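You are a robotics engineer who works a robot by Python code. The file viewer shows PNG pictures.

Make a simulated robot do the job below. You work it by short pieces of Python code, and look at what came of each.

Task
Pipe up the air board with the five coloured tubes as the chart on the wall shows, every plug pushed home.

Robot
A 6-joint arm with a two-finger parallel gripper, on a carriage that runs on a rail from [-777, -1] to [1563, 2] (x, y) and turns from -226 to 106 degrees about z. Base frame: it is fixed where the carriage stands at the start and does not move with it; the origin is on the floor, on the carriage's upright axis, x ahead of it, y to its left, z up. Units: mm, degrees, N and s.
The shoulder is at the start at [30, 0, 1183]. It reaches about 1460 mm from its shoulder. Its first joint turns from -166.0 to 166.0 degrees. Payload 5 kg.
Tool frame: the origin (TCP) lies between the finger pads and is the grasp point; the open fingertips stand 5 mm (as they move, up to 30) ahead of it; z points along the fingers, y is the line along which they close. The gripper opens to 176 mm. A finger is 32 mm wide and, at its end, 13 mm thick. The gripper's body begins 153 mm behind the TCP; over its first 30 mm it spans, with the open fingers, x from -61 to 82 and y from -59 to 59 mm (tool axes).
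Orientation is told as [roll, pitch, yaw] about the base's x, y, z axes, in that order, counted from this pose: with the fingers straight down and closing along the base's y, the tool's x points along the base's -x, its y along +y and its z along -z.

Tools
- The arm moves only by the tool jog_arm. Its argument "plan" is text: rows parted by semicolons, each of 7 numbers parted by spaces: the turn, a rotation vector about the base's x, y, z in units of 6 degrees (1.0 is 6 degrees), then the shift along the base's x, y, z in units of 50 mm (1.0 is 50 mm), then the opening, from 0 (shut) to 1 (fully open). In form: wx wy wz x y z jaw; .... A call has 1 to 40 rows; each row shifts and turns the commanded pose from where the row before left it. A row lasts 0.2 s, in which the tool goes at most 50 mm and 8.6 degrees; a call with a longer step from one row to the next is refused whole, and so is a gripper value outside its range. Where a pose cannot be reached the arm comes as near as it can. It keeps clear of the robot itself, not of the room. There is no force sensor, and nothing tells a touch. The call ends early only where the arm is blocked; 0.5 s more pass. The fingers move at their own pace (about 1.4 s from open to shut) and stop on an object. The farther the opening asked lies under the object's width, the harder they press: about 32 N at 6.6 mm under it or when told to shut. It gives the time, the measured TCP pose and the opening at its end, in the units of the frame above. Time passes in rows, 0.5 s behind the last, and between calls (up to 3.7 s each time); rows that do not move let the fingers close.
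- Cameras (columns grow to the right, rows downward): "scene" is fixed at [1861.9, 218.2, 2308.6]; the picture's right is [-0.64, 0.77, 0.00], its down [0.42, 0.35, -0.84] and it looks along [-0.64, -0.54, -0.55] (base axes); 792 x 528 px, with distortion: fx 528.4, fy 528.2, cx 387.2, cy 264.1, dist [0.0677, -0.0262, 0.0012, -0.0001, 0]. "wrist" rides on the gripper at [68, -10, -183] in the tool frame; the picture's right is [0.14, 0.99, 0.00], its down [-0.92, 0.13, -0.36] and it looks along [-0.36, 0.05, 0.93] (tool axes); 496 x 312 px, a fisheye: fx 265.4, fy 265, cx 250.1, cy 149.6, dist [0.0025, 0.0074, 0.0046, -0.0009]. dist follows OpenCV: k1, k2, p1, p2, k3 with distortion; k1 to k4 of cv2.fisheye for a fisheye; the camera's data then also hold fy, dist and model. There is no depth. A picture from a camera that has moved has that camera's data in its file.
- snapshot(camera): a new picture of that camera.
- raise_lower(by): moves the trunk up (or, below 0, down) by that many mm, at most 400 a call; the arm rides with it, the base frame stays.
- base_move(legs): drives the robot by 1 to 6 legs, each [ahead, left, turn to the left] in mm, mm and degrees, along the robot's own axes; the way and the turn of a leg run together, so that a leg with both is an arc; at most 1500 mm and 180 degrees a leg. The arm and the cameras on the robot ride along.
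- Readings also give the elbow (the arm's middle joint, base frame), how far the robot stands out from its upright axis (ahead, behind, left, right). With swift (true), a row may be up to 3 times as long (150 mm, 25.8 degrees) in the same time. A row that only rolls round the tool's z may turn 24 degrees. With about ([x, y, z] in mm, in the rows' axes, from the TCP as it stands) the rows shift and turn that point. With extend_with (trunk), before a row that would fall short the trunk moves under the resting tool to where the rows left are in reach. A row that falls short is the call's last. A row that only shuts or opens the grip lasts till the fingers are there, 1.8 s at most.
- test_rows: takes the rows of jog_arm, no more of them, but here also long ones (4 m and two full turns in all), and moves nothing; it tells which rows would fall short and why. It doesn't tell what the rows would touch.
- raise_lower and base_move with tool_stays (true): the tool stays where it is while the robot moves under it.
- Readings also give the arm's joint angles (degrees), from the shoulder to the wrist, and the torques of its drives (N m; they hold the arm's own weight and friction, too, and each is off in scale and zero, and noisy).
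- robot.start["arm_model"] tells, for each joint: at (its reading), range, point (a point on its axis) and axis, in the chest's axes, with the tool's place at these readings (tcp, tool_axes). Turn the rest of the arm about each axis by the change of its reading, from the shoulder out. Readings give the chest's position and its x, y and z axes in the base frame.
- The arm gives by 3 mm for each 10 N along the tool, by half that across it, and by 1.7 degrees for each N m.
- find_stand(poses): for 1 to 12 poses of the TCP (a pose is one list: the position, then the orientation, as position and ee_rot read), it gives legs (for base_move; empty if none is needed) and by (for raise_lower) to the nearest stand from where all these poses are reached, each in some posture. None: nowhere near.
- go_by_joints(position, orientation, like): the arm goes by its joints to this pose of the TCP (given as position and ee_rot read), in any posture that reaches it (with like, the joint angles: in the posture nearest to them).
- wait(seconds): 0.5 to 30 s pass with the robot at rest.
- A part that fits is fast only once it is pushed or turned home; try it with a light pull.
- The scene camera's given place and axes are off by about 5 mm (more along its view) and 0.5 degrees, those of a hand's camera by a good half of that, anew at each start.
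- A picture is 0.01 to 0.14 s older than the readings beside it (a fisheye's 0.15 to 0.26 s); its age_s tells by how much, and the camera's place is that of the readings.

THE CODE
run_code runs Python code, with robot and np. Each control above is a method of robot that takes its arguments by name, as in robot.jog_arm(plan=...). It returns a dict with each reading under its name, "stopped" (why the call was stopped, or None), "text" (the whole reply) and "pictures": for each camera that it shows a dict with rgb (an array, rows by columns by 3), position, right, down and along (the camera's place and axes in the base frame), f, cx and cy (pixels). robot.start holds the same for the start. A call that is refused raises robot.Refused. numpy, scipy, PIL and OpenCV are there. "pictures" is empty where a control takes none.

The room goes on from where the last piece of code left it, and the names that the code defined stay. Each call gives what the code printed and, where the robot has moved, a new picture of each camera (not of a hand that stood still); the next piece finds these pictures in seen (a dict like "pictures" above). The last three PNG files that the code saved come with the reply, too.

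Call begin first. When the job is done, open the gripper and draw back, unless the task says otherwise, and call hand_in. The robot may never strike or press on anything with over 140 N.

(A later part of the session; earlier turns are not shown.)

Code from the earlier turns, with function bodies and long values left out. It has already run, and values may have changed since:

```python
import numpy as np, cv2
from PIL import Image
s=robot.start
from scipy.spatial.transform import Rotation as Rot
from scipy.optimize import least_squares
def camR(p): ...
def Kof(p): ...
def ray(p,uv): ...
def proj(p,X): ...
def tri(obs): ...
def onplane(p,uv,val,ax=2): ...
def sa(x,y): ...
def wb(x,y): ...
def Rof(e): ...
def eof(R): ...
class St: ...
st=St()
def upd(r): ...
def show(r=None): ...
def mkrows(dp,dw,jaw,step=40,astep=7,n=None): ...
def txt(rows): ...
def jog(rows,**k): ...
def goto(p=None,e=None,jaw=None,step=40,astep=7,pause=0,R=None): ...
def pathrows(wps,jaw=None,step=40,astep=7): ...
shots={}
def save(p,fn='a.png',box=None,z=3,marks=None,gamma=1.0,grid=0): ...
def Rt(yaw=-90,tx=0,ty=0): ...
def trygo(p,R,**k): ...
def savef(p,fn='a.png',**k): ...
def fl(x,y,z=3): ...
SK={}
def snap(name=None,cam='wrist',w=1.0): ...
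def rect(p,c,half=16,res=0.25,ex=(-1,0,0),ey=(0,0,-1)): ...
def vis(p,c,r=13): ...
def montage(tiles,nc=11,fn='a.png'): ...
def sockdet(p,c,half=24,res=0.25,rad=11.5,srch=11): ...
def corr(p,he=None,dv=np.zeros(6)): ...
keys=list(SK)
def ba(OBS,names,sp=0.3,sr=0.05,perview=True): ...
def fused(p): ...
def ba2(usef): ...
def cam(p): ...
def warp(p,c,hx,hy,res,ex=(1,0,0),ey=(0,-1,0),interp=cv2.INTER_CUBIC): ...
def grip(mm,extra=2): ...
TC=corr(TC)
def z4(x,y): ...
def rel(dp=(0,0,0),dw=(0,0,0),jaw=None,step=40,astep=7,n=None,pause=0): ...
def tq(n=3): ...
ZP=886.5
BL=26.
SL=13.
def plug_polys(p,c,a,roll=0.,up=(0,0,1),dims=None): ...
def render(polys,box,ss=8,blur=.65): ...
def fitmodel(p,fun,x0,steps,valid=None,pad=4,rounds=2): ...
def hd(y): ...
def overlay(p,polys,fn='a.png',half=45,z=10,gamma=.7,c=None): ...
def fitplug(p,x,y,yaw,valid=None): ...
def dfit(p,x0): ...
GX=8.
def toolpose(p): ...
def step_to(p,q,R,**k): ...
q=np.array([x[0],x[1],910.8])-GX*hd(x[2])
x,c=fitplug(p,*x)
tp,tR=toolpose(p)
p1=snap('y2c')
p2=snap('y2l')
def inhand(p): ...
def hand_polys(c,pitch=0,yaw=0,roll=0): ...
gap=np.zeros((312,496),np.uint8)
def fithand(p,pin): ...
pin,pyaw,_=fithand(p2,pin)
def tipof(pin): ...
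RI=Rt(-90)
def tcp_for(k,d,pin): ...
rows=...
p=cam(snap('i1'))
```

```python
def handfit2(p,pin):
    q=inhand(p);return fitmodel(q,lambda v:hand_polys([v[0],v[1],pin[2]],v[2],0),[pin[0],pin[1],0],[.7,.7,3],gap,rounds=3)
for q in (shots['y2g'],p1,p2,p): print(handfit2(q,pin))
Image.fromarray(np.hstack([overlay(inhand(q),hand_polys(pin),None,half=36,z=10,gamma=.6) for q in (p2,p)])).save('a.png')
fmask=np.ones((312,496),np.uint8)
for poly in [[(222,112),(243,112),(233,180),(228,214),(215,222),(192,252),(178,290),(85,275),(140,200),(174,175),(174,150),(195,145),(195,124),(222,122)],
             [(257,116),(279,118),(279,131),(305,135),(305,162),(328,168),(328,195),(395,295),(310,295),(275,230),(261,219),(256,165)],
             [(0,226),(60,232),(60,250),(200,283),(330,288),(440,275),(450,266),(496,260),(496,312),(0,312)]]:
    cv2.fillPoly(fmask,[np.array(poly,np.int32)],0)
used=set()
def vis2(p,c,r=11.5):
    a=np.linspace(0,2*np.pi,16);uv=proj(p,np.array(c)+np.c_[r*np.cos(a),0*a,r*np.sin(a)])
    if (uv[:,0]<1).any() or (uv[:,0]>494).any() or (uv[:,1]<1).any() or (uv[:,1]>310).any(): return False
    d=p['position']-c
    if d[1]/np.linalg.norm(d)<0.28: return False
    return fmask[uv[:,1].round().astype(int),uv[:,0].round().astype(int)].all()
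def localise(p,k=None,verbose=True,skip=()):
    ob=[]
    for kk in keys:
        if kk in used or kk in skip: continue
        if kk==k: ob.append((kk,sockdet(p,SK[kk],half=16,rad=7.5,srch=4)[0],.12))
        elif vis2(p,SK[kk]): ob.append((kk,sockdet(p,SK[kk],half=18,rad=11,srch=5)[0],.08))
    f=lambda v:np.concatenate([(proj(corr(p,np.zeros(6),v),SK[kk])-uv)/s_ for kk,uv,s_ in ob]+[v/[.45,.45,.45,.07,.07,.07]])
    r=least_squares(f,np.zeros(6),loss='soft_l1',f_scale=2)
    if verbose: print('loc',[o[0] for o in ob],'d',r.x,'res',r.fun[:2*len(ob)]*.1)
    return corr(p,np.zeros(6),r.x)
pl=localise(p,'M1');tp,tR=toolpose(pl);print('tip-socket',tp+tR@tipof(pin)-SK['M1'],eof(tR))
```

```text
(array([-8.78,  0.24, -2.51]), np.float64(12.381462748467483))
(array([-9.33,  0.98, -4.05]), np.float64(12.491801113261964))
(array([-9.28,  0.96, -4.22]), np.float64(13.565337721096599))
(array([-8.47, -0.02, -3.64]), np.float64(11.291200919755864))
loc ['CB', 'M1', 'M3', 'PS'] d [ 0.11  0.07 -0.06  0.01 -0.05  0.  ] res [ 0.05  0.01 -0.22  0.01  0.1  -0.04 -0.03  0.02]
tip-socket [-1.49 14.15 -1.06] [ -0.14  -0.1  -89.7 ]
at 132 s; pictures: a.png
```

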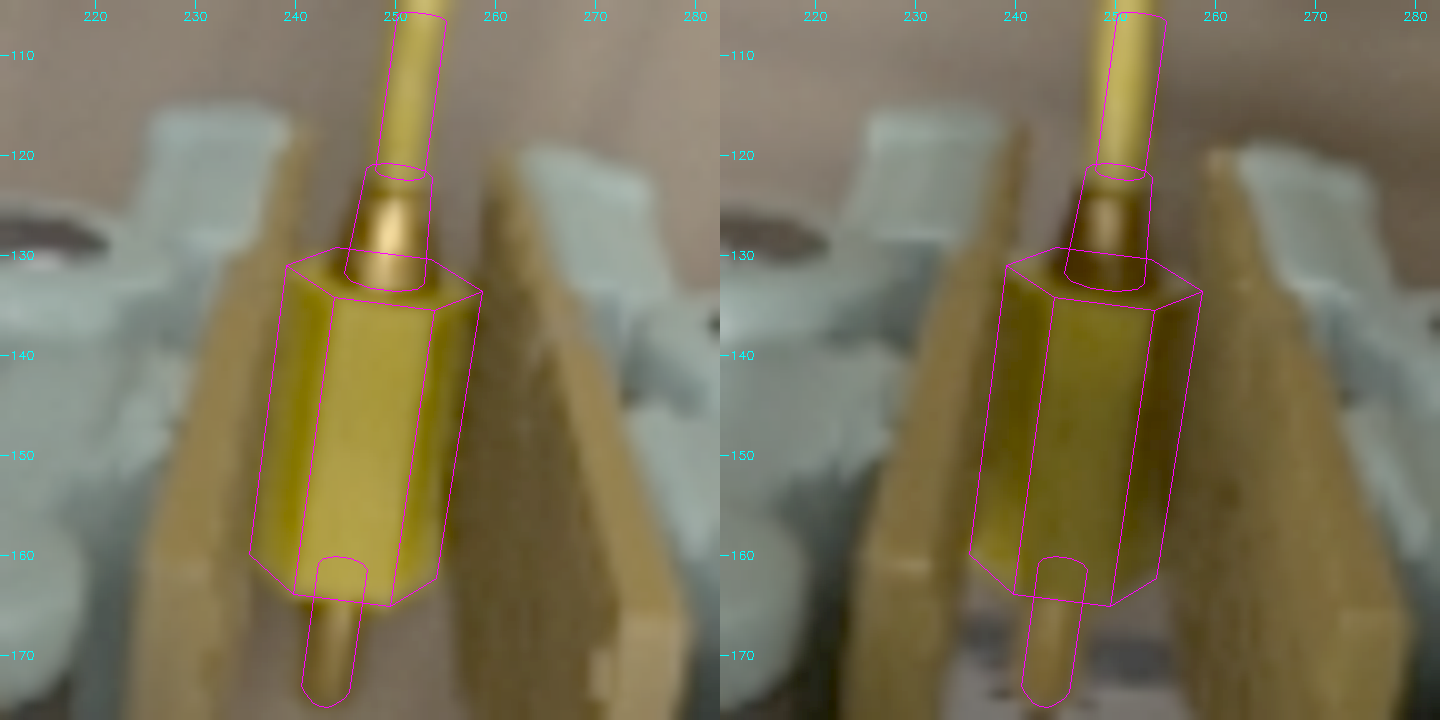

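```python
AM=s['arm_model']
def fk(j):
    T=np.eye(4);ax=[];pt=[]
    for i in range(7):
        a=np.array(AM['axis'][i],float);q=np.array(AM['point'][i],float)
        ax.append(T[:3,:3]@a);pt.append(T[:3,:3]@q+T[:3,3])
        if np.linalg.norm(a)<.5: continue
        R=Rot.from_rotvec(a/np.linalg.norm(a)*np.radians(j[i]-AM['at'][i])).as_matrix();M=np.eye(4);M[:3,:3]=R;M[:3,3]=q-R@q;T=T@M
    return T[:3,:3]@np.array(AM['tcp'])+T[:3,3],T[:3,:3]@np.array(AM['tool_axes']).T,np.array(ax),np.array(pt)
sig=np.array([.35,.45,1e3,.2,.05,.05,.05])
def force(dt,j=None,at=(-30,0,25)):
    tp,R,ax,pt=fk(j or st.last['joint angles']);X=tp+R@np.array(at);J=np.cross(ax,(X-pt)/1000)
    return np.linalg.lstsq(-J/sig[:,None],np.array(dt)/sig,rcond=None)[0]
def measure(k,pin,verbose=False,name=None):
    p=cam(snap(name));pl=localise(p,k,verbose);tp,tR=toolpose(pl);e=tp+tR@tipof(pin)-SK[k];print('tip-socket',e,'rot',eof(tR));return e,tR,pl
def correct(e,tR,d,pin,rot=True):
    dw=np.degrees(Rot.from_matrix(RI@tR.T).as_rotvec()) if rot else np.zeros(3)
    if np.linalg.norm(dw)<0.6: dw*=0
    dp=np.array([0,d,0])-e-np.cross(np.radians(dw),tR@tipof(pin))
    rel(dp,dw,step=4)
e=tp+tR@tipof(pin)-SK['M1'];correct(e,tR,8,pin);e,tR,pl=measure('M1',pin,True)
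correct(e,tR,4,pin);e,tR,pl=measure('M1',pin,True)
def view(pl,k,pin,fn='a.png'): return save(pl,fn,box=(210,115,285,205),z=9,grid=10,gamma=.6,marks=[proj(pl,SK[k]),proj(TC,tipof(pin))])
view(pl,'M1',pin);
```

```text
loc ['CB', 'M1', 'M3', 'PS'] d [-0.5   0.32 -0.7   0.06  0.01 -0.02] res [ 0.01  0.   -0.09  0.04  0.05 -0.1  -0.    0.05]
tip-socket [0.63 6.92 0.04] rot [ -0.18  -0.09 -89.73]
loc ['CB', 'M1', 'M3', 'PS'] d [-0.2  -0.3   0.13 -0.03 -0.05 -0.  ] res [ 0.05  0.03 -0.15 -0.01  0.03 -0.02  0.01  0.02]
tip-socket [ 0.31  4.06 -0.03] rot [ -0.16  -0.13 -89.69]
at 135 s; pictures: scene, wrist, a.png
```

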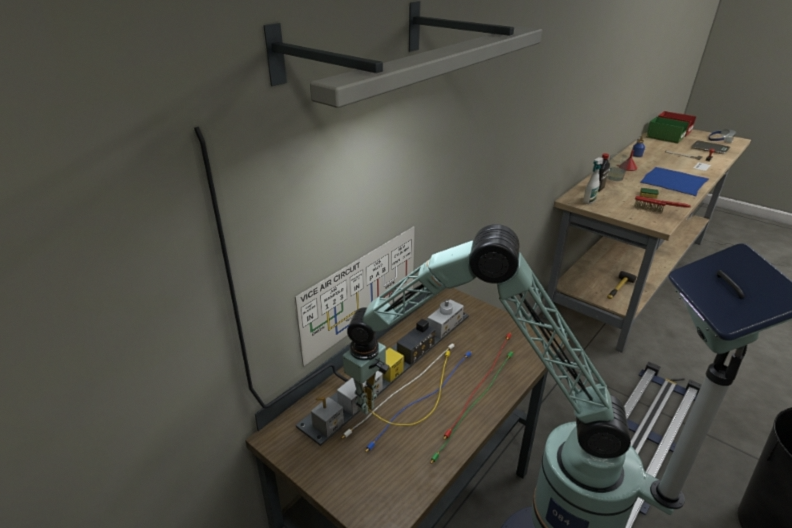

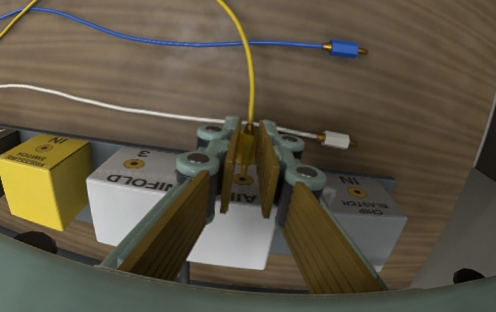

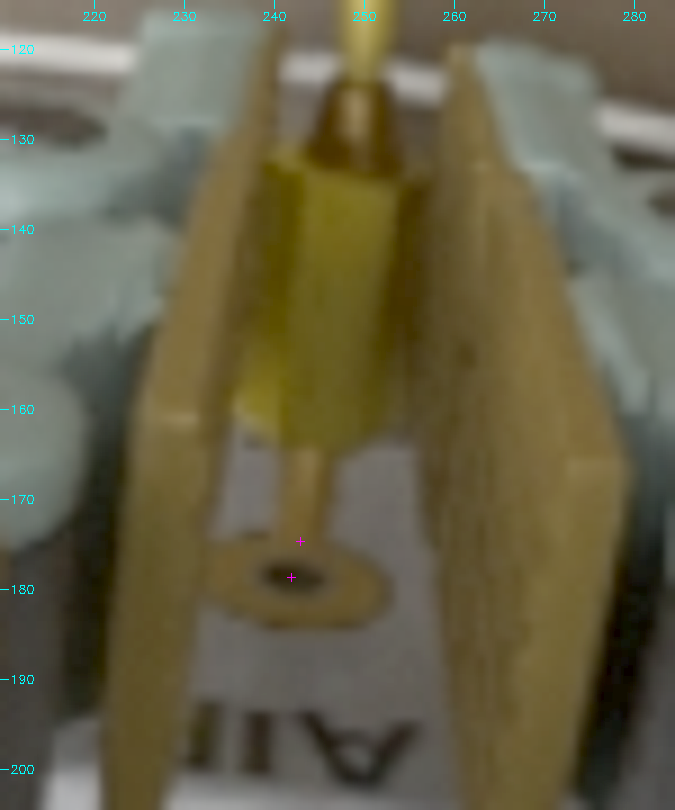

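```python
def pushsteps(k,pin,n,step=2,fmax=12,tiles=None,dxz=(0,0)):
    for i in range(n):
        rel([dxz[0] if i==0 else 0,-step,dxz[1] if i==0 else 0]);st.pushed+=step
        T=tq(2).mean(0);p=cam(snap(w=0));pl=localise(p,None,False,skip=(k,));tp,tR=toolpose(pl);e=tp+tR@tipof(pin)-SK[k];F=force(T-st.T0)
        print('cmd',st.pushed,'tip',e,'F',F,'rot',eof(tR),'open',st.open)
        if tiles is not None: tiles.append(save(pl,None,box=(225,115,270,195),z=6,gamma=.6))
        if np.linalg.norm(F)>fmax: break
    return e,F
st.T0=tq(4).mean(0);st.pushed=0;tiles=[]
e,F=pushsteps('M1',pin,7,tiles=tiles,fmax=8,dxz=(-.2,0));montage(tiles,len(tiles))
```

```text
cmd 2 tip [ 0.28  2.66 -0.16] F [ 0.   -0.17 -0.44] rot [ -0.22  -0.07 -89.73] open 15.8
cmd 4 tip [-0.05 -0.17 -0.14] F [ 0.05 -0.08 -0.53] rot [ -0.2   -0.14 -89.71] open 15.8
cmd 6 tip [ 0.17 -2.21  0.26] F [1.29 0.57 0.07] rot [ -0.12  -0.19 -89.62] open 15.8
cmd 8 tip [ 0.23 -3.51  0.33] F [2.21 2.71 0.49] rot [ -0.09  -0.02 -89.57] open 15.8
cmd 10 tip [ 0.15 -5.22  0.37] F [ 2.22  2.72 -0.7 ] rot [ -0.04  -0.06 -89.56] open 15.8
cmd 12 tip [ 0.18 -6.28  0.47] F [0.24 3.87 1.5 ] rot [ -0.08  -0.18 -89.65] open 15.8
cmd 14 tip [ 0.24 -7.27  0.35] F [0.15 6.7  2.69] rot [ -0.15   0.07 -89.66] open 15.8
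at 147 s; pictures: scene, wrist, a.png
```

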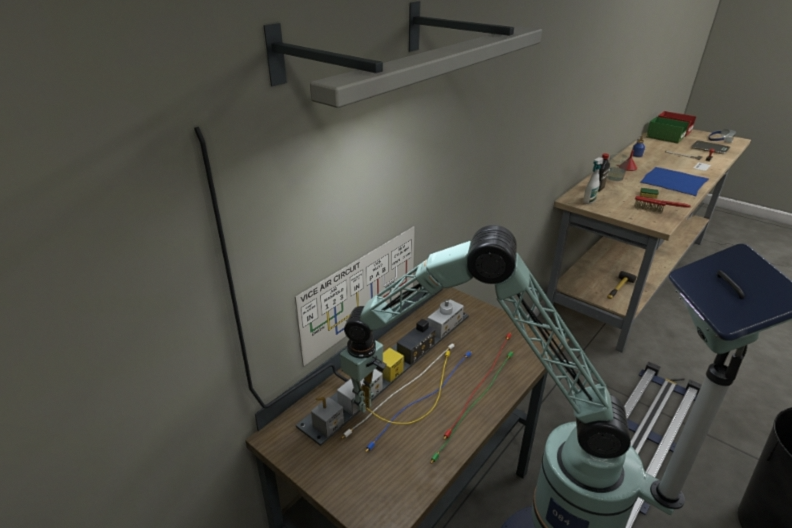

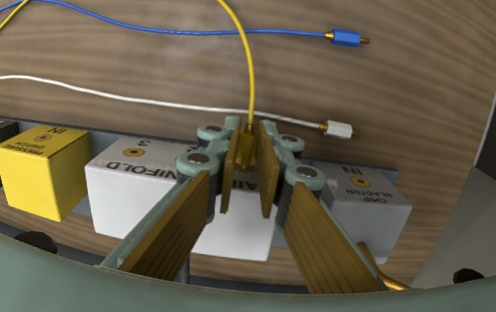

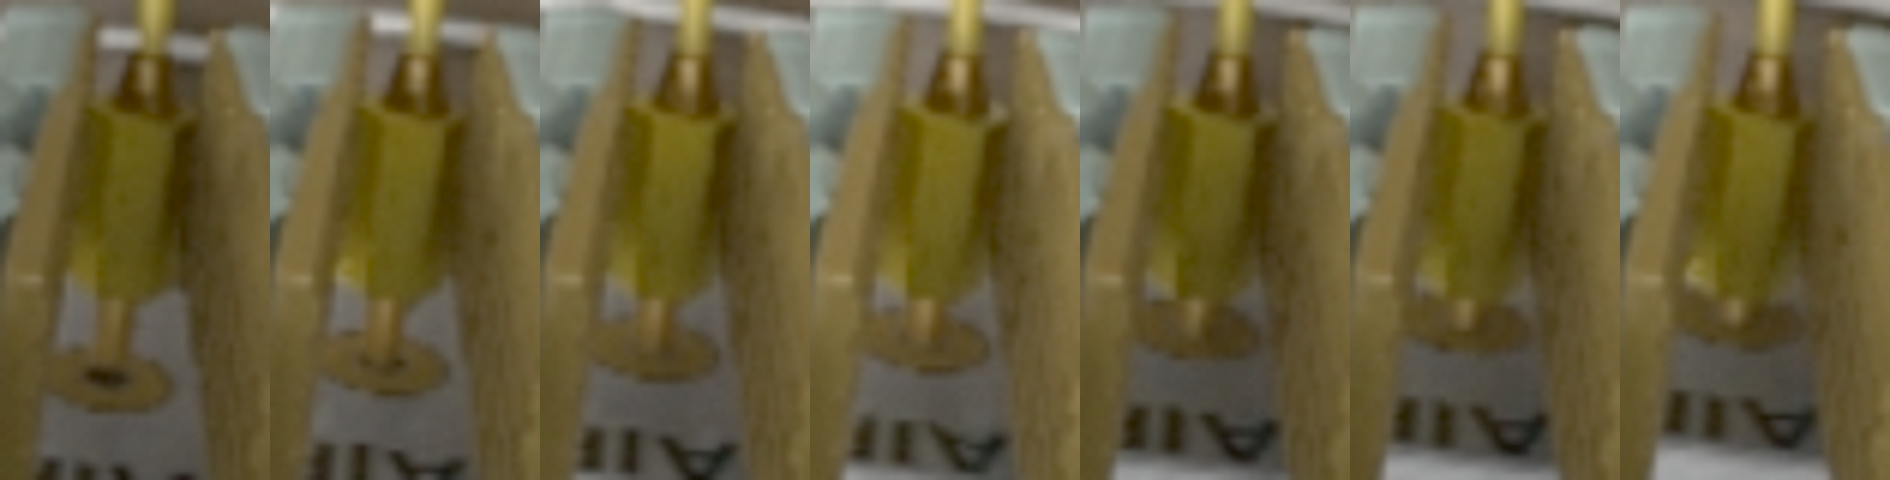

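```python
tiles=[]
e,F=pushsteps('M1',pin,7,tiles=tiles,fmax=22);montage(tiles,len(tiles))
```

```text
cmd 16 tip [ 0.27 -8.29  0.33] F [ 0.66 10.05  1.93] rot [ -0.18   0.41 -89.63] open 15.8
cmd 18 tip [  0.2  -10.78   0.47] F [-0.49  9.03  1.51] rot [ -0.18   0.38 -89.68] open 15.8
cmd 20 tip [  0.27 -12.32   0.3 ] F [0.89 8.88 0.68] rot [ -0.16   0.45 -89.66] open 15.8
cmd 22 tip [  0.38 -12.94   0.27] F [ 0.78 12.62  1.84] rot [ -0.22   0.5  -89.71] open 15.8
cmd 24 tip [  0.37 -12.99   0.22] F [ 0.08 18.08  3.77] rot [ -0.23   0.6  -89.73] open 15.8
cmd 26 tip [  0.25 -13.37  -0.11] F [ 0.13 25.75  5.51] rot [ -0.17   1.08 -89.69] open 15.8
at 156 s; pictures: scene, wrist, a.png
```

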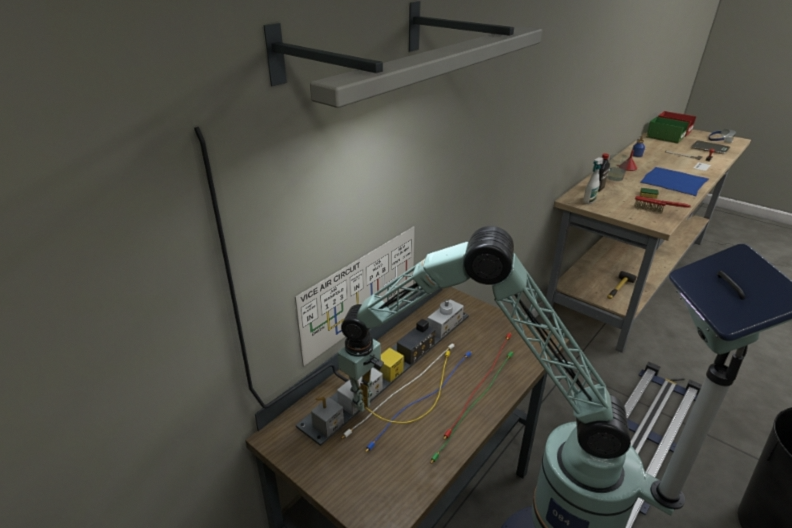

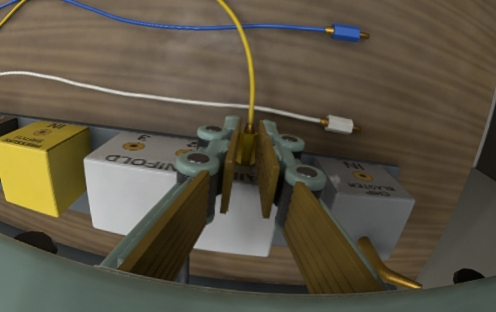

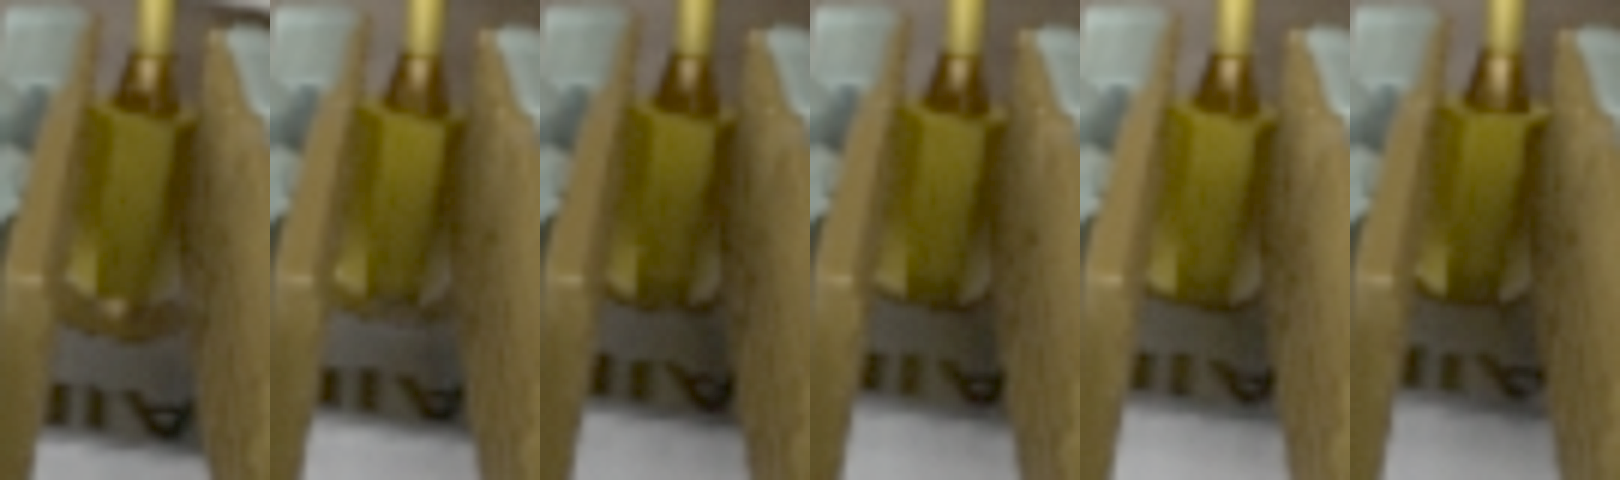

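```python
tiles=[]
def pull(k,pin,steps,fstop=-5,tiles=None):
    for sp in steps:
        rel([0,sp,0]);st.pushed-=sp
        T=tq(2).mean(0);p=cam(snap(w=0));pl=localise(p,None,False,skip=(k,));tp,tR=toolpose(pl);e=tp+tR@tipof(pin)-SK[k];F=force(T-st.T0)
        print('cmd',st.pushed,'tip',e,'F',F)
        if tiles is not None: tiles.append(save(pl,None,box=(225,115,270,195),z=6,gamma=.6))
        if F[1]<fstop: break
    return e,F
e,F=pull('M1',pin,[4,3,1.5,1.5,1.5,1,1],fstop=-4,tiles=tiles);montage(tiles,len(tiles))
```

```text
cmd 22 tip [  0.21 -13.36  -0.12] F [ 0.65 14.16  1.71]
cmd 19 tip [  0.3  -13.36  -0.07] F [ 0.53  4.25 -0.2 ]
cmd 17.5 tip [  0.27 -13.29  -0.02] F [ 0.36  0.61 -0.66]
cmd 16.0 tip [  0.31 -13.29  -0.11] F [-0.36 -3.21 -2.07]
cmd 14.5 tip [  0.35 -13.28  -0.06] F [-0.77 -7.65 -3.25]
at 163 s; pictures: scene, wrist, a.png
```

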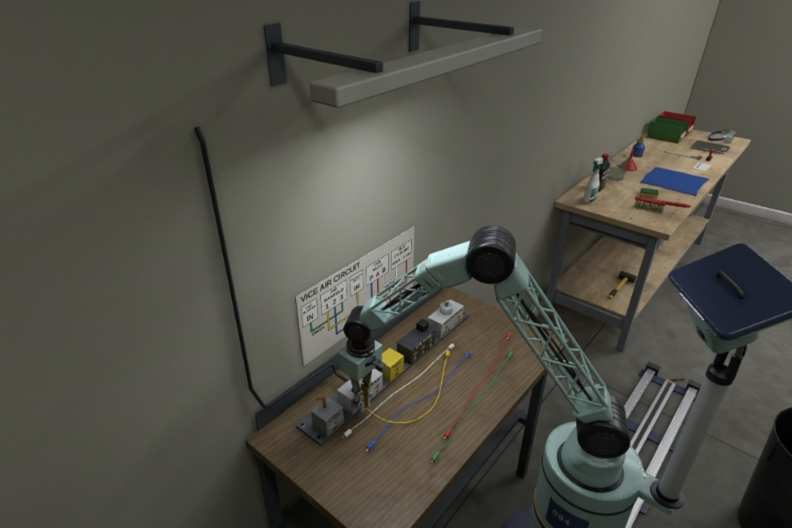

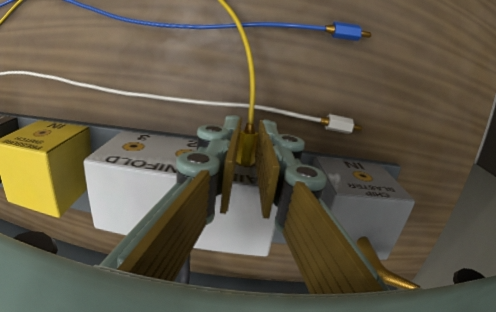

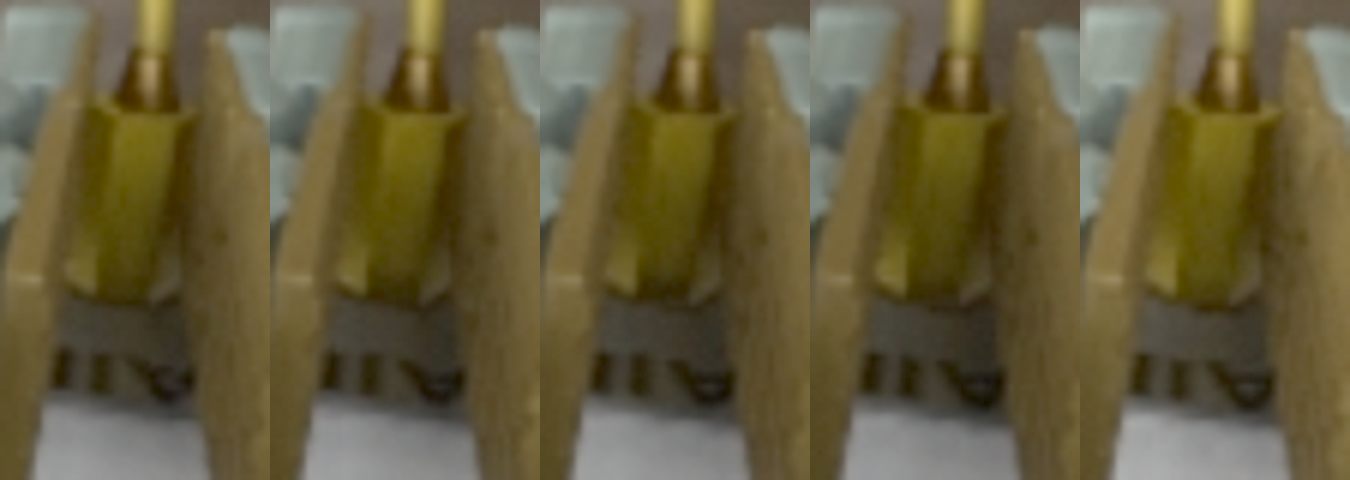

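```python
rel([0,-7,0],step=2);rel([0,4,0],step=2);print(force(tq(2).mean(0)-st.T0))
grip(36);used.add('M1');p=snap('M1done');rel([0,3,0]);rel([0,5,70],step=15)
save(p,'b.png',box=(190,105,305,215),z=7,gamma=.6)
trygo([740,-500,1150],Rt(-90),jaw=1.0);p=cam(snap('ov'));show()
def topview(ps,fn='a.png',c=(700,-540),hx=560,hy=250,res=.75,z=883,gamma=.75):
    out=None
    for p in ps:
        im,m=warp(p,(*c,z),hx,hy,res)
        if out is None: out=im.copy();done=m>0
        else: k=(~done)&(m>0);out[k]=im[k];done|=k
    out=(255*(out/255.)**gamma).astype(np.uint8)
    for x in range(int(np.ceil((c[0]-hx)/50))*50,int(c[0]+hx),50):
        X=int((x-c[0]+hx)/res);cv2.line(out,(X,0),(X,8),(0,255,255),1);cv2.putText(out,str(x),(X-14,22),0,.4,(0,255,255),1)
        for y in range(int(np.ceil((c[1]-hy)/50))*50,int(c[1]+hy),50): cv2.circle(out,(X,int((c[1]+hy-y)/res)),1,(0,255,255),-1)
    for y in range(int(np.ceil((c[1]-hy)/50))*50,int(c[1]+hy),50):
        Y=int((c[1]+hy-y)/res);cv2.putText(out,str(y),(2,Y+4),0,.4,(0,255,255),1)
    if fn: Image.fromarray(out).save(fn)
    return out
topview([p]);
```

```text
[ 0.01  1.36 -1.04]
t 172.9 p [740.1, -499.1, 1147.9] e [0.0, 0.1, -90.1] open 175.6 j [77.4, 4.4, 0.0, 118.5, 0.0, 57.3, 12.8] stop None
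at 173 s; pictures: scene, wrist, b.png, a.png
```

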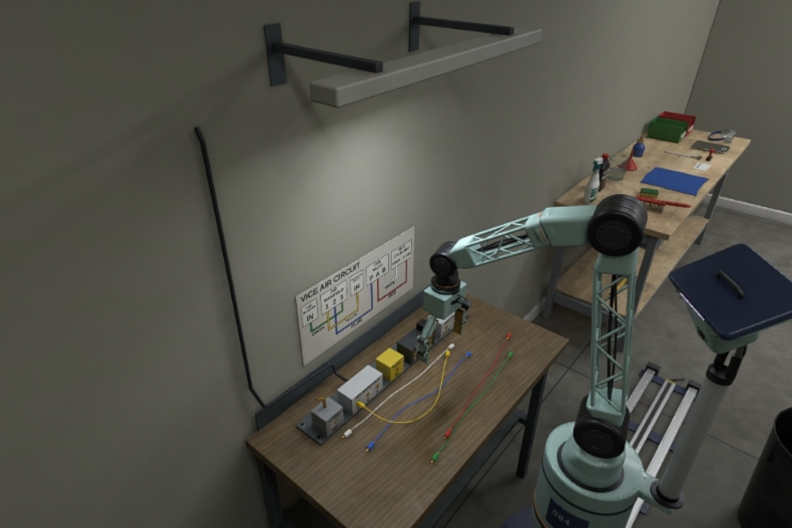

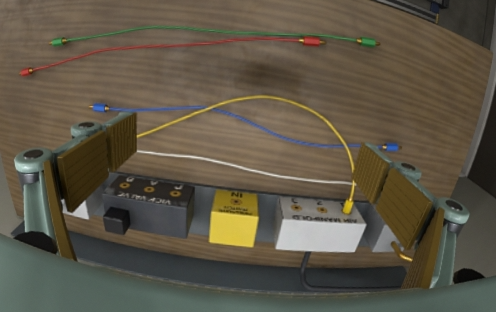

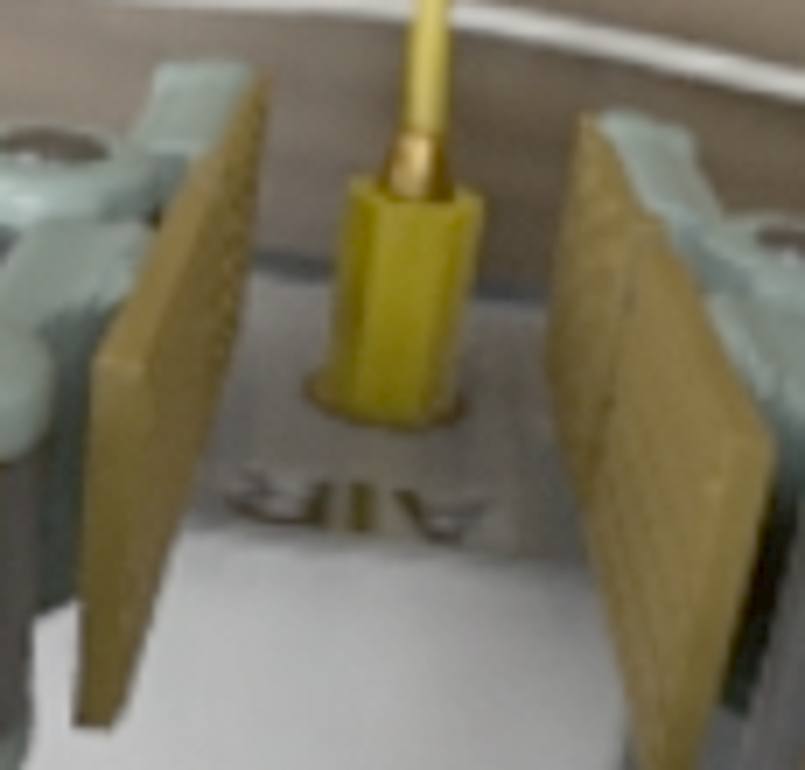

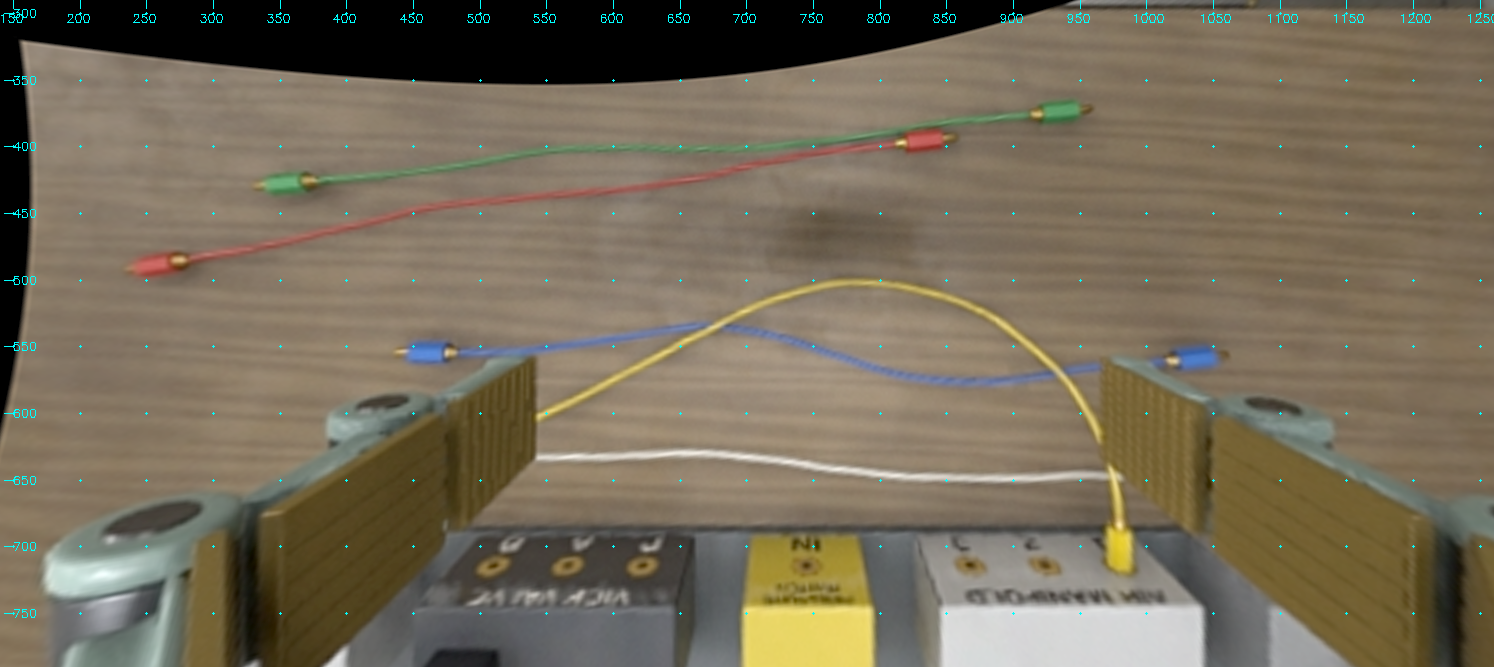

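```python
trygo([520,-590,990],Rt(-155),jaw=70/176);p=cam(snap('y1h'));show()
topview([p],c=(510,-615),hx=120,hy=90,res=.2,z=ZP);
```

```text
t 176.3 p [522.1, -591.8, 990.5] e [0.0, -0.1, -155.1] open 69.9 j [100.3, 19.7, 0.0, 119.6, -0.1, 40.7, 54.9] stop None
at 176 s; pictures: scene, wrist, a.png
```

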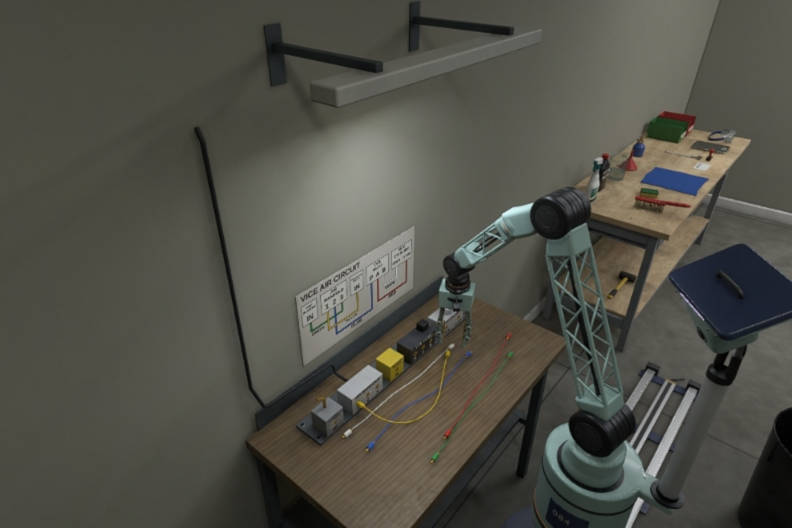

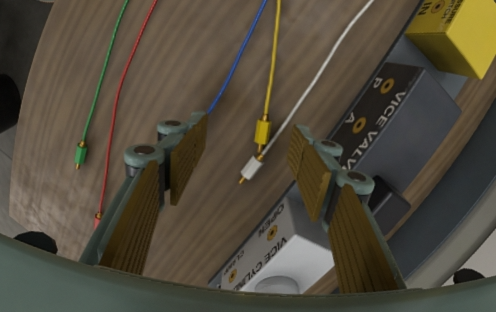

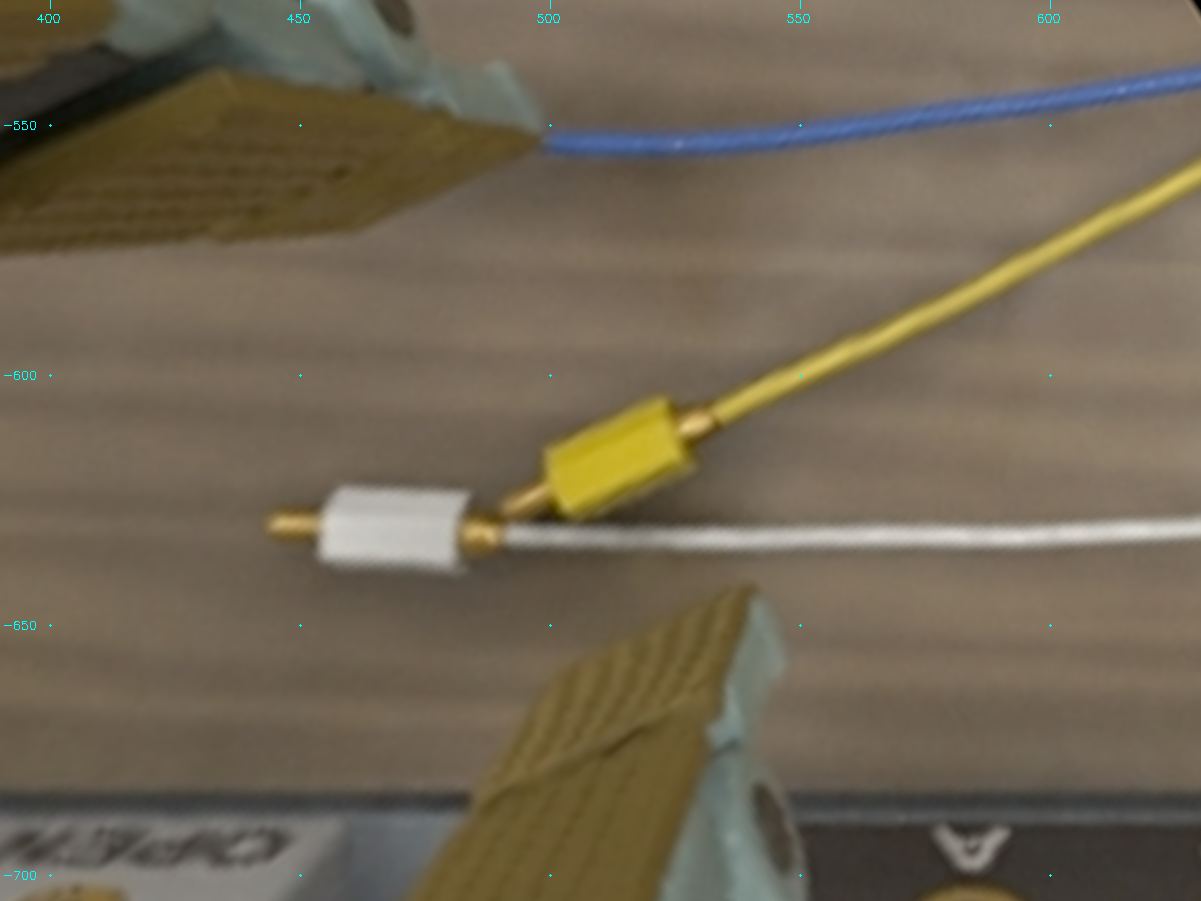

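```python
x,c=fitplug(p,514,-616,207);print(x,c)
a=hd(x[2]);q=np.array([x[0],x[1],925])-42*a
grip(16);step_to(p,q,Rt(x[2]),step=15);p=cam(snap());print(toolpose(p)[0]);save(p,'b.png',box=(190,90,310,220),z=6,gamma=.7)
q[2]=911;step_to(p,q,Rt(x[2]),step=4);T0=tq(1);print(T0)
grip(9);rel([8,21,0],step=4);grip(24);p=cam(snap());print(toolpose(p)[0],st.last['joint torques'])
rel([0,0,30],step=10);p=cam(snap());topview([p],c=(510,-600),hx=100,hy=70,res=.2,z=ZP);
```

```text
[ 514.83 -616.05  204.99] 16.55329603420344
[ 553.26 -595.29  923.73]
[[  0.24 -38.48  -0.2  -11.1    0.09  -0.14   0.12]]
[ 559.88 -578.82  910.7 ] [0.44, -36.5, 0.03, -10.62, 0.04, 0.0, 0.05]
at 188 s; pictures: scene, wrist, b.png, a.png
```

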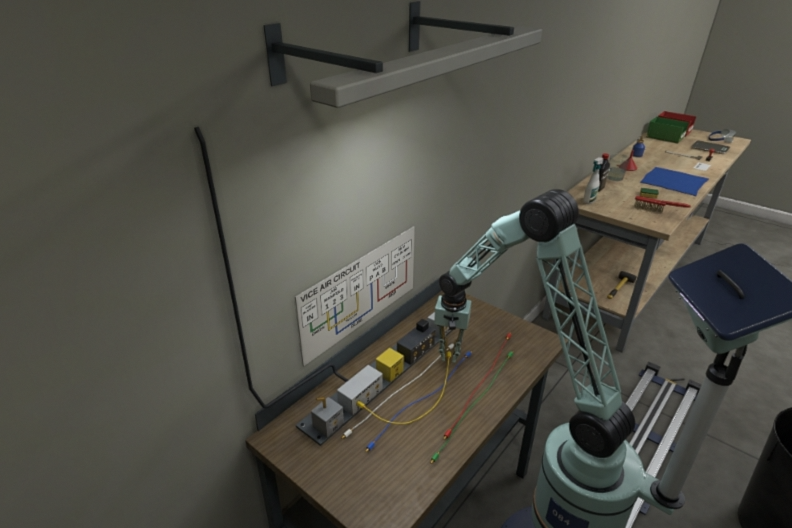

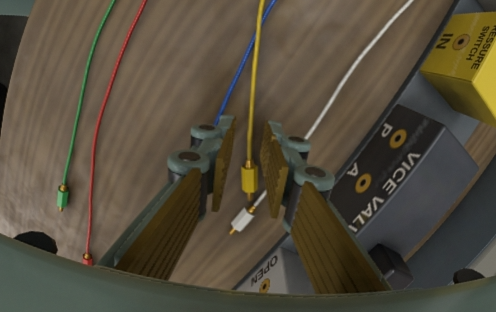

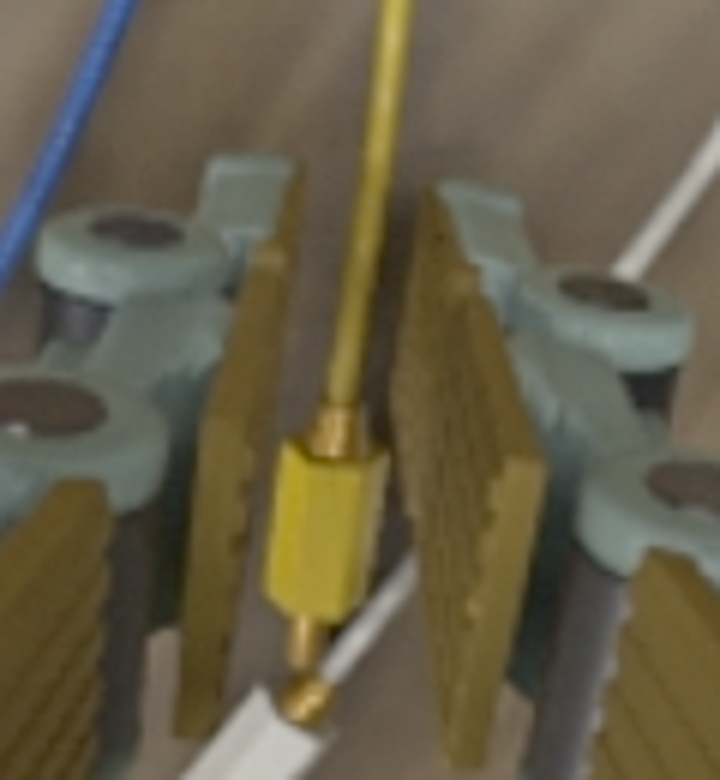

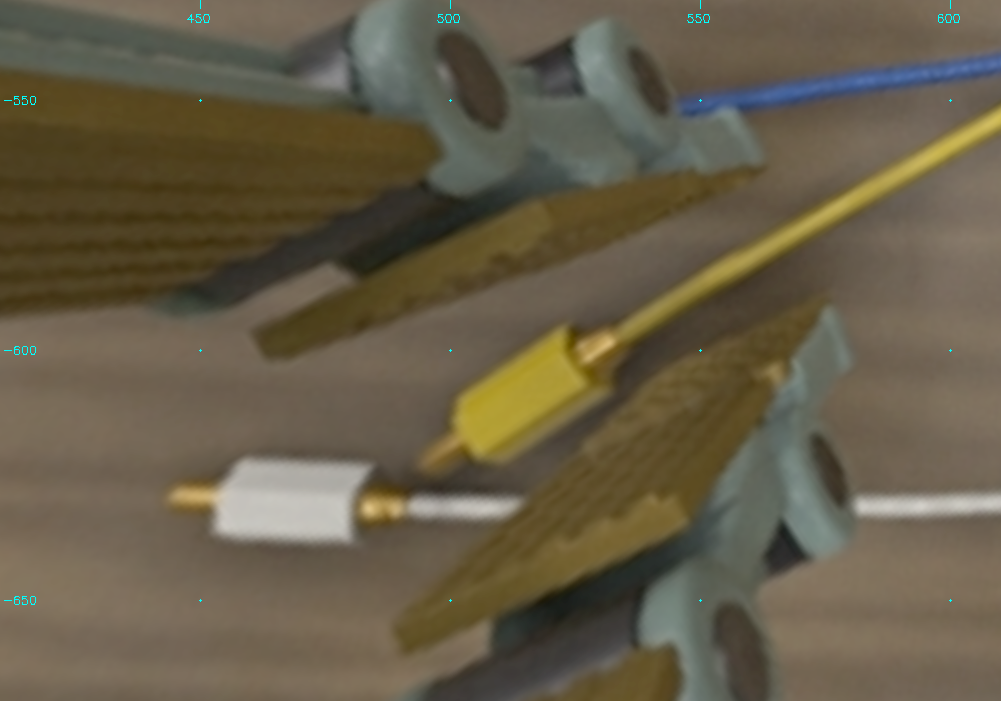

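```python
x,c=fitplug(p,516,-609,211);print(x,c)
a=hd(x[2]);q=np.array([x[0],x[1],925])-32.5*a
grip(16);step_to(p,q,Rt(x[2]),step=15);p=cam(snap());print(toolpose(p)[0])
q[2]=911;step_to(p,q,Rt(x[2]),step=4);T0=tq(1);print(T0)
grip(9);rel([0,18,0],[0,0,-8],step=3,astep=2);grip(26);p=cam(snap());print(toolpose(p)[0],st.last['joint torques'])
rel([-10,-5,30],step=10);p=cam(snap());topview([p],c=(510,-600),hx=100,hy=70,res=.2,z=ZP);
```

```text
[ 516.87 -608.53  213.88] 10.13523338752863
[ 543.72 -592.01  924.18]
[[  0.62 -37.52  -0.08 -11.01   0.04  -0.08   0.01]]
[ 543.3  -570.91  912.07] [0.91, -34.86, -0.21, -10.44, -0.16, 0.19, -0.01]
at 200 s; pictures: scene, wrist, a.png
```

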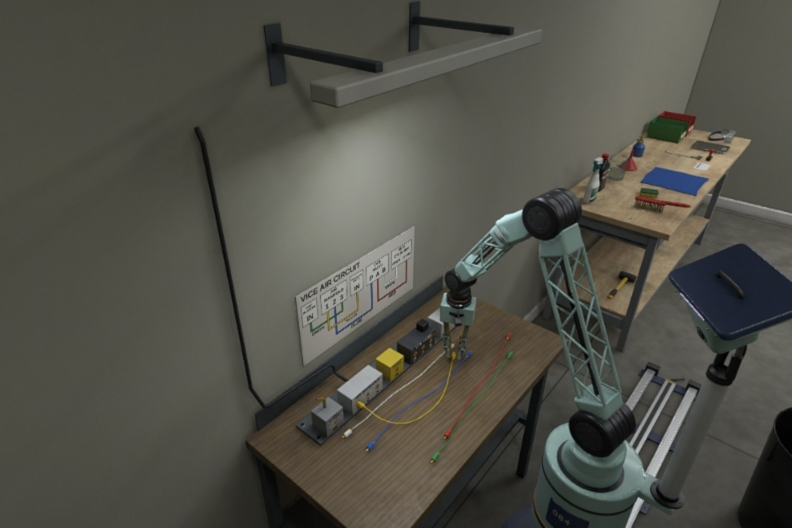

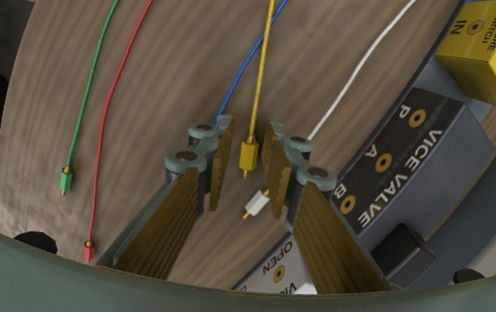

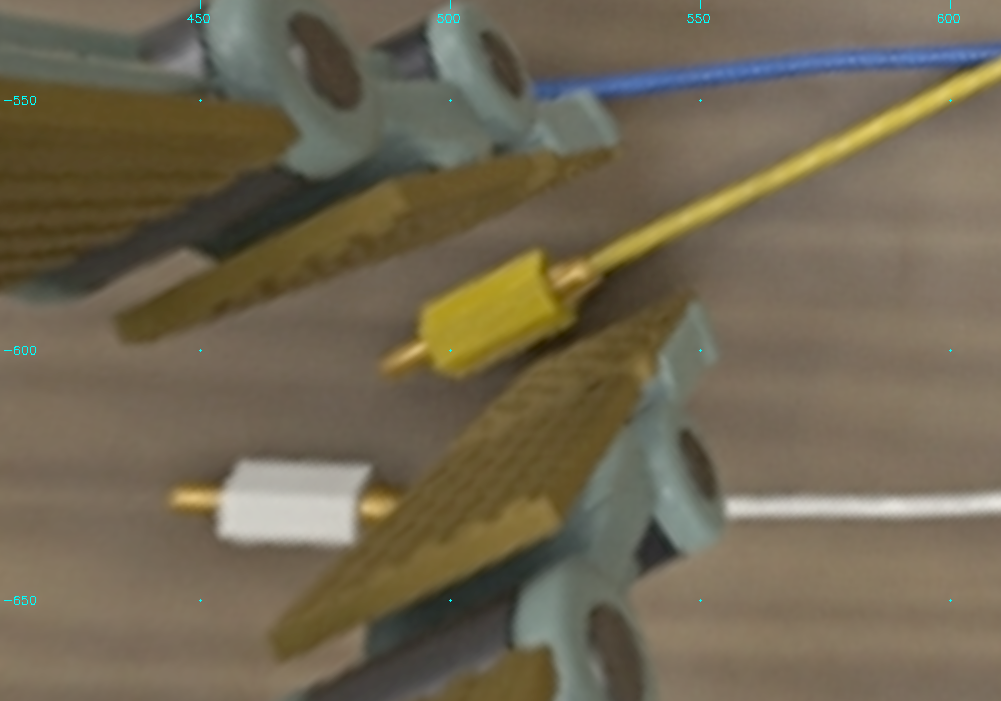

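```python
def wrap(a): return (a+270)%360-270
def descend(p,x,gx=GX,z=911.0):
    q=np.array([x[0],x[1],924])-gx*hd(x[2]);step_to(p,q,Rt(wrap(x[2])),step=15)
    p=cam(snap());x,c=fitplug(p,*x);print('fit',x,c,toolpose(p)[0],eof(toolpose(p)[1]));st.T0=np.array(st.last['joint torques'])
    q=np.array([x[0],x[1],z])-gx*hd(x[2]);step_to(p,q,Rt(wrap(x[2])),step=4)
    p=cam(snap());x,c=fitplug(p,*x);tp,tR=toolpose(p);pin=tR.T@(np.array([x[0],x[1],ZP])-tp)
    print('fit',x,c,tp,eof(tR),'in tool',pin,'F',force(np.array(st.last['joint torques'])-st.T0))
    return p,x,pin
def close_lift(p0,pin,lift=40):
    grip(0,3);p1=snap();print('opening',st.open)
    rel([0,0,lift],step=10);p2=snap()
    print('closed',fithand(p1,pin));pin2,yw,c=fithand(p2,pin);print('lifted',pin2,yw,c,'opening',st.open)
    Image.fromarray(np.hstack([overlay(inhand(q),hand_polys(pp),None,half=34,z=7,gamma=.6,c=(247,145)) for q,pp in ((p0,pin),(p1,pin2),(p2,pin2))])).save('a.png')
    return pin2
x,c=fitplug(p,510,-592,206);print(x,c)
p,x,pin=descend(p,x)
if abs(pin[1]-.8)<2.5 and 24<pin[2]+.6 and abs(pin[0]+GX)<2.5: pin=close_lift(p,pin)
```

```text
[ 510.14 -592.21  206.97] 12.051051974108978
fit [ 509.84 -592.44  206.11] 12.183306659151013 [ 518.93 -588.26  925.53] [  -0.38    0.2  -153.48]
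fit [ 509.45 -592.3   206.1 ] 12.520639618930133 [ 514.96 -588.61  910.94] [   0.15   -0.09 -153.43] in tool [-6.54  0.78 24.45] F [-0.15  0.16 -0.02]
opening 16.0
closed (array([-6.5 ,  0.15, 24.45]), np.float64(-0.9471781467511776), np.float64(13.187693807083782))
lifted [-6.23  0.16 24.45] -1.1552619080756126 14.9767646406253 opening 16.0
at 209 s; pictures: scene, wrist, a.png
```

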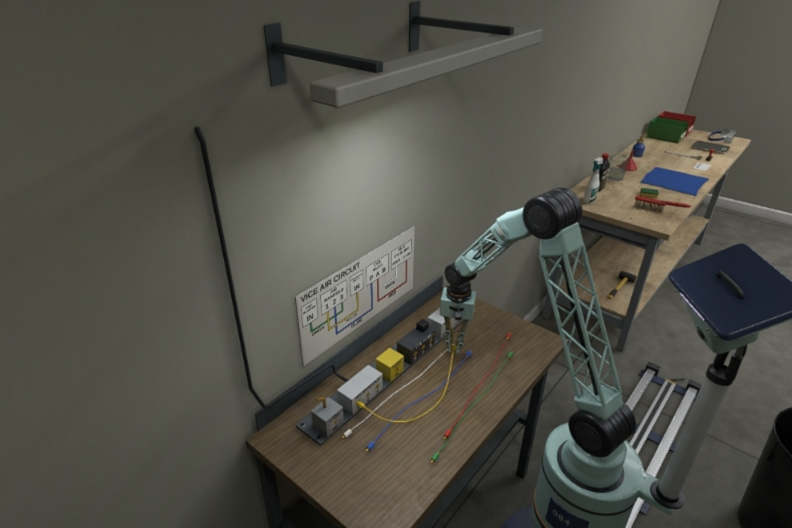

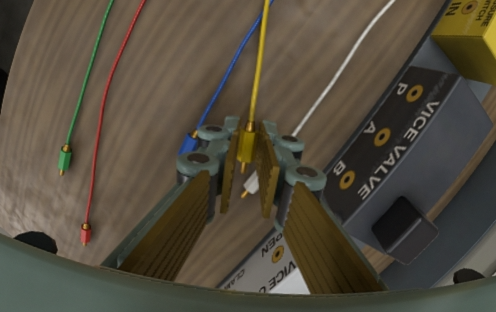

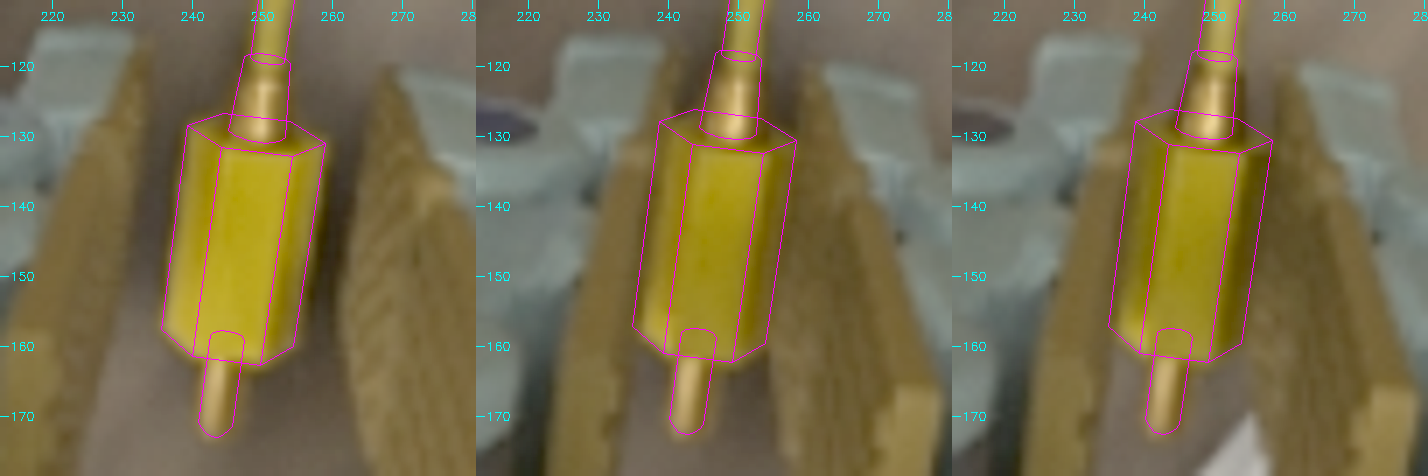

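```python
pin=np.array([-6.5,.3,24.45])
def approach(k,pin,via=(),step=20):
    rows=pathrows(list(via)+[(tcp_for(k,38,pin)+[0,0,2],[0,0,-90]),(tcp_for(k,16,pin),[0,0,-90])],step=step,astep=5)
    for i in range(0,1):
        t=robot.test_rows(plan=txt(rows[:40]))['text']
        if 'every row' not in t: print(t);return
    jog(rows);print('opening',st.open)
    e,tR,pl=measure(k,pin,True);correct(e,tR,9,pin)
    e,tR,pl=measure(k,pin);correct(e,tR,4.5,pin)
    e,tR,pl=measure(k,pin,True)
    a=view(pl,k,pin,None);b=overlay(inhand(pl),hand_polys(pin),None,half=45,z=9,gamma=.6,c=(247,160))
    Image.fromarray(np.hstack([a,b])).save('a.png')
    return e,tR,pl
e,tR,pl=approach('PS',pin,[([630,-570,965],[0,0,-125])])
```

```text
opening 16.0
loc ['CB', 'M2', 'M3', 'PS', 'P', 'A', 'B'] d [-0.22 -0.62 -0.49 -0.02  0.05 -0.05] res [-0.01 -0.02 -0.12 -0.08  0.16  0.12 -0.17  0.04  0.12 -0.05 -0.07  0.02  0.02 -0.01]
tip-socket [-0.12 15.47 -0.77] rot [ -0.04  -0.14 -90.24]
tip-socket [0.08 9.45 0.46] rot [ -0.04  -0.11 -90.23]
loc ['M2', 'M3', 'PS', 'P', 'A', 'B'] d [-0.49 -0.09  0.98 -0.04  0.04 -0.05] res [-0.04 -0.03  0.07  0.04 -0.05  0.04  0.04 -0.07 -0.09  0.08  0.03 -0.04]
tip-socket [-0.27  4.55 -0.03] rot [ -0.07  -0.14 -90.23]
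at 217 s; pictures: scene, wrist, a.png
```

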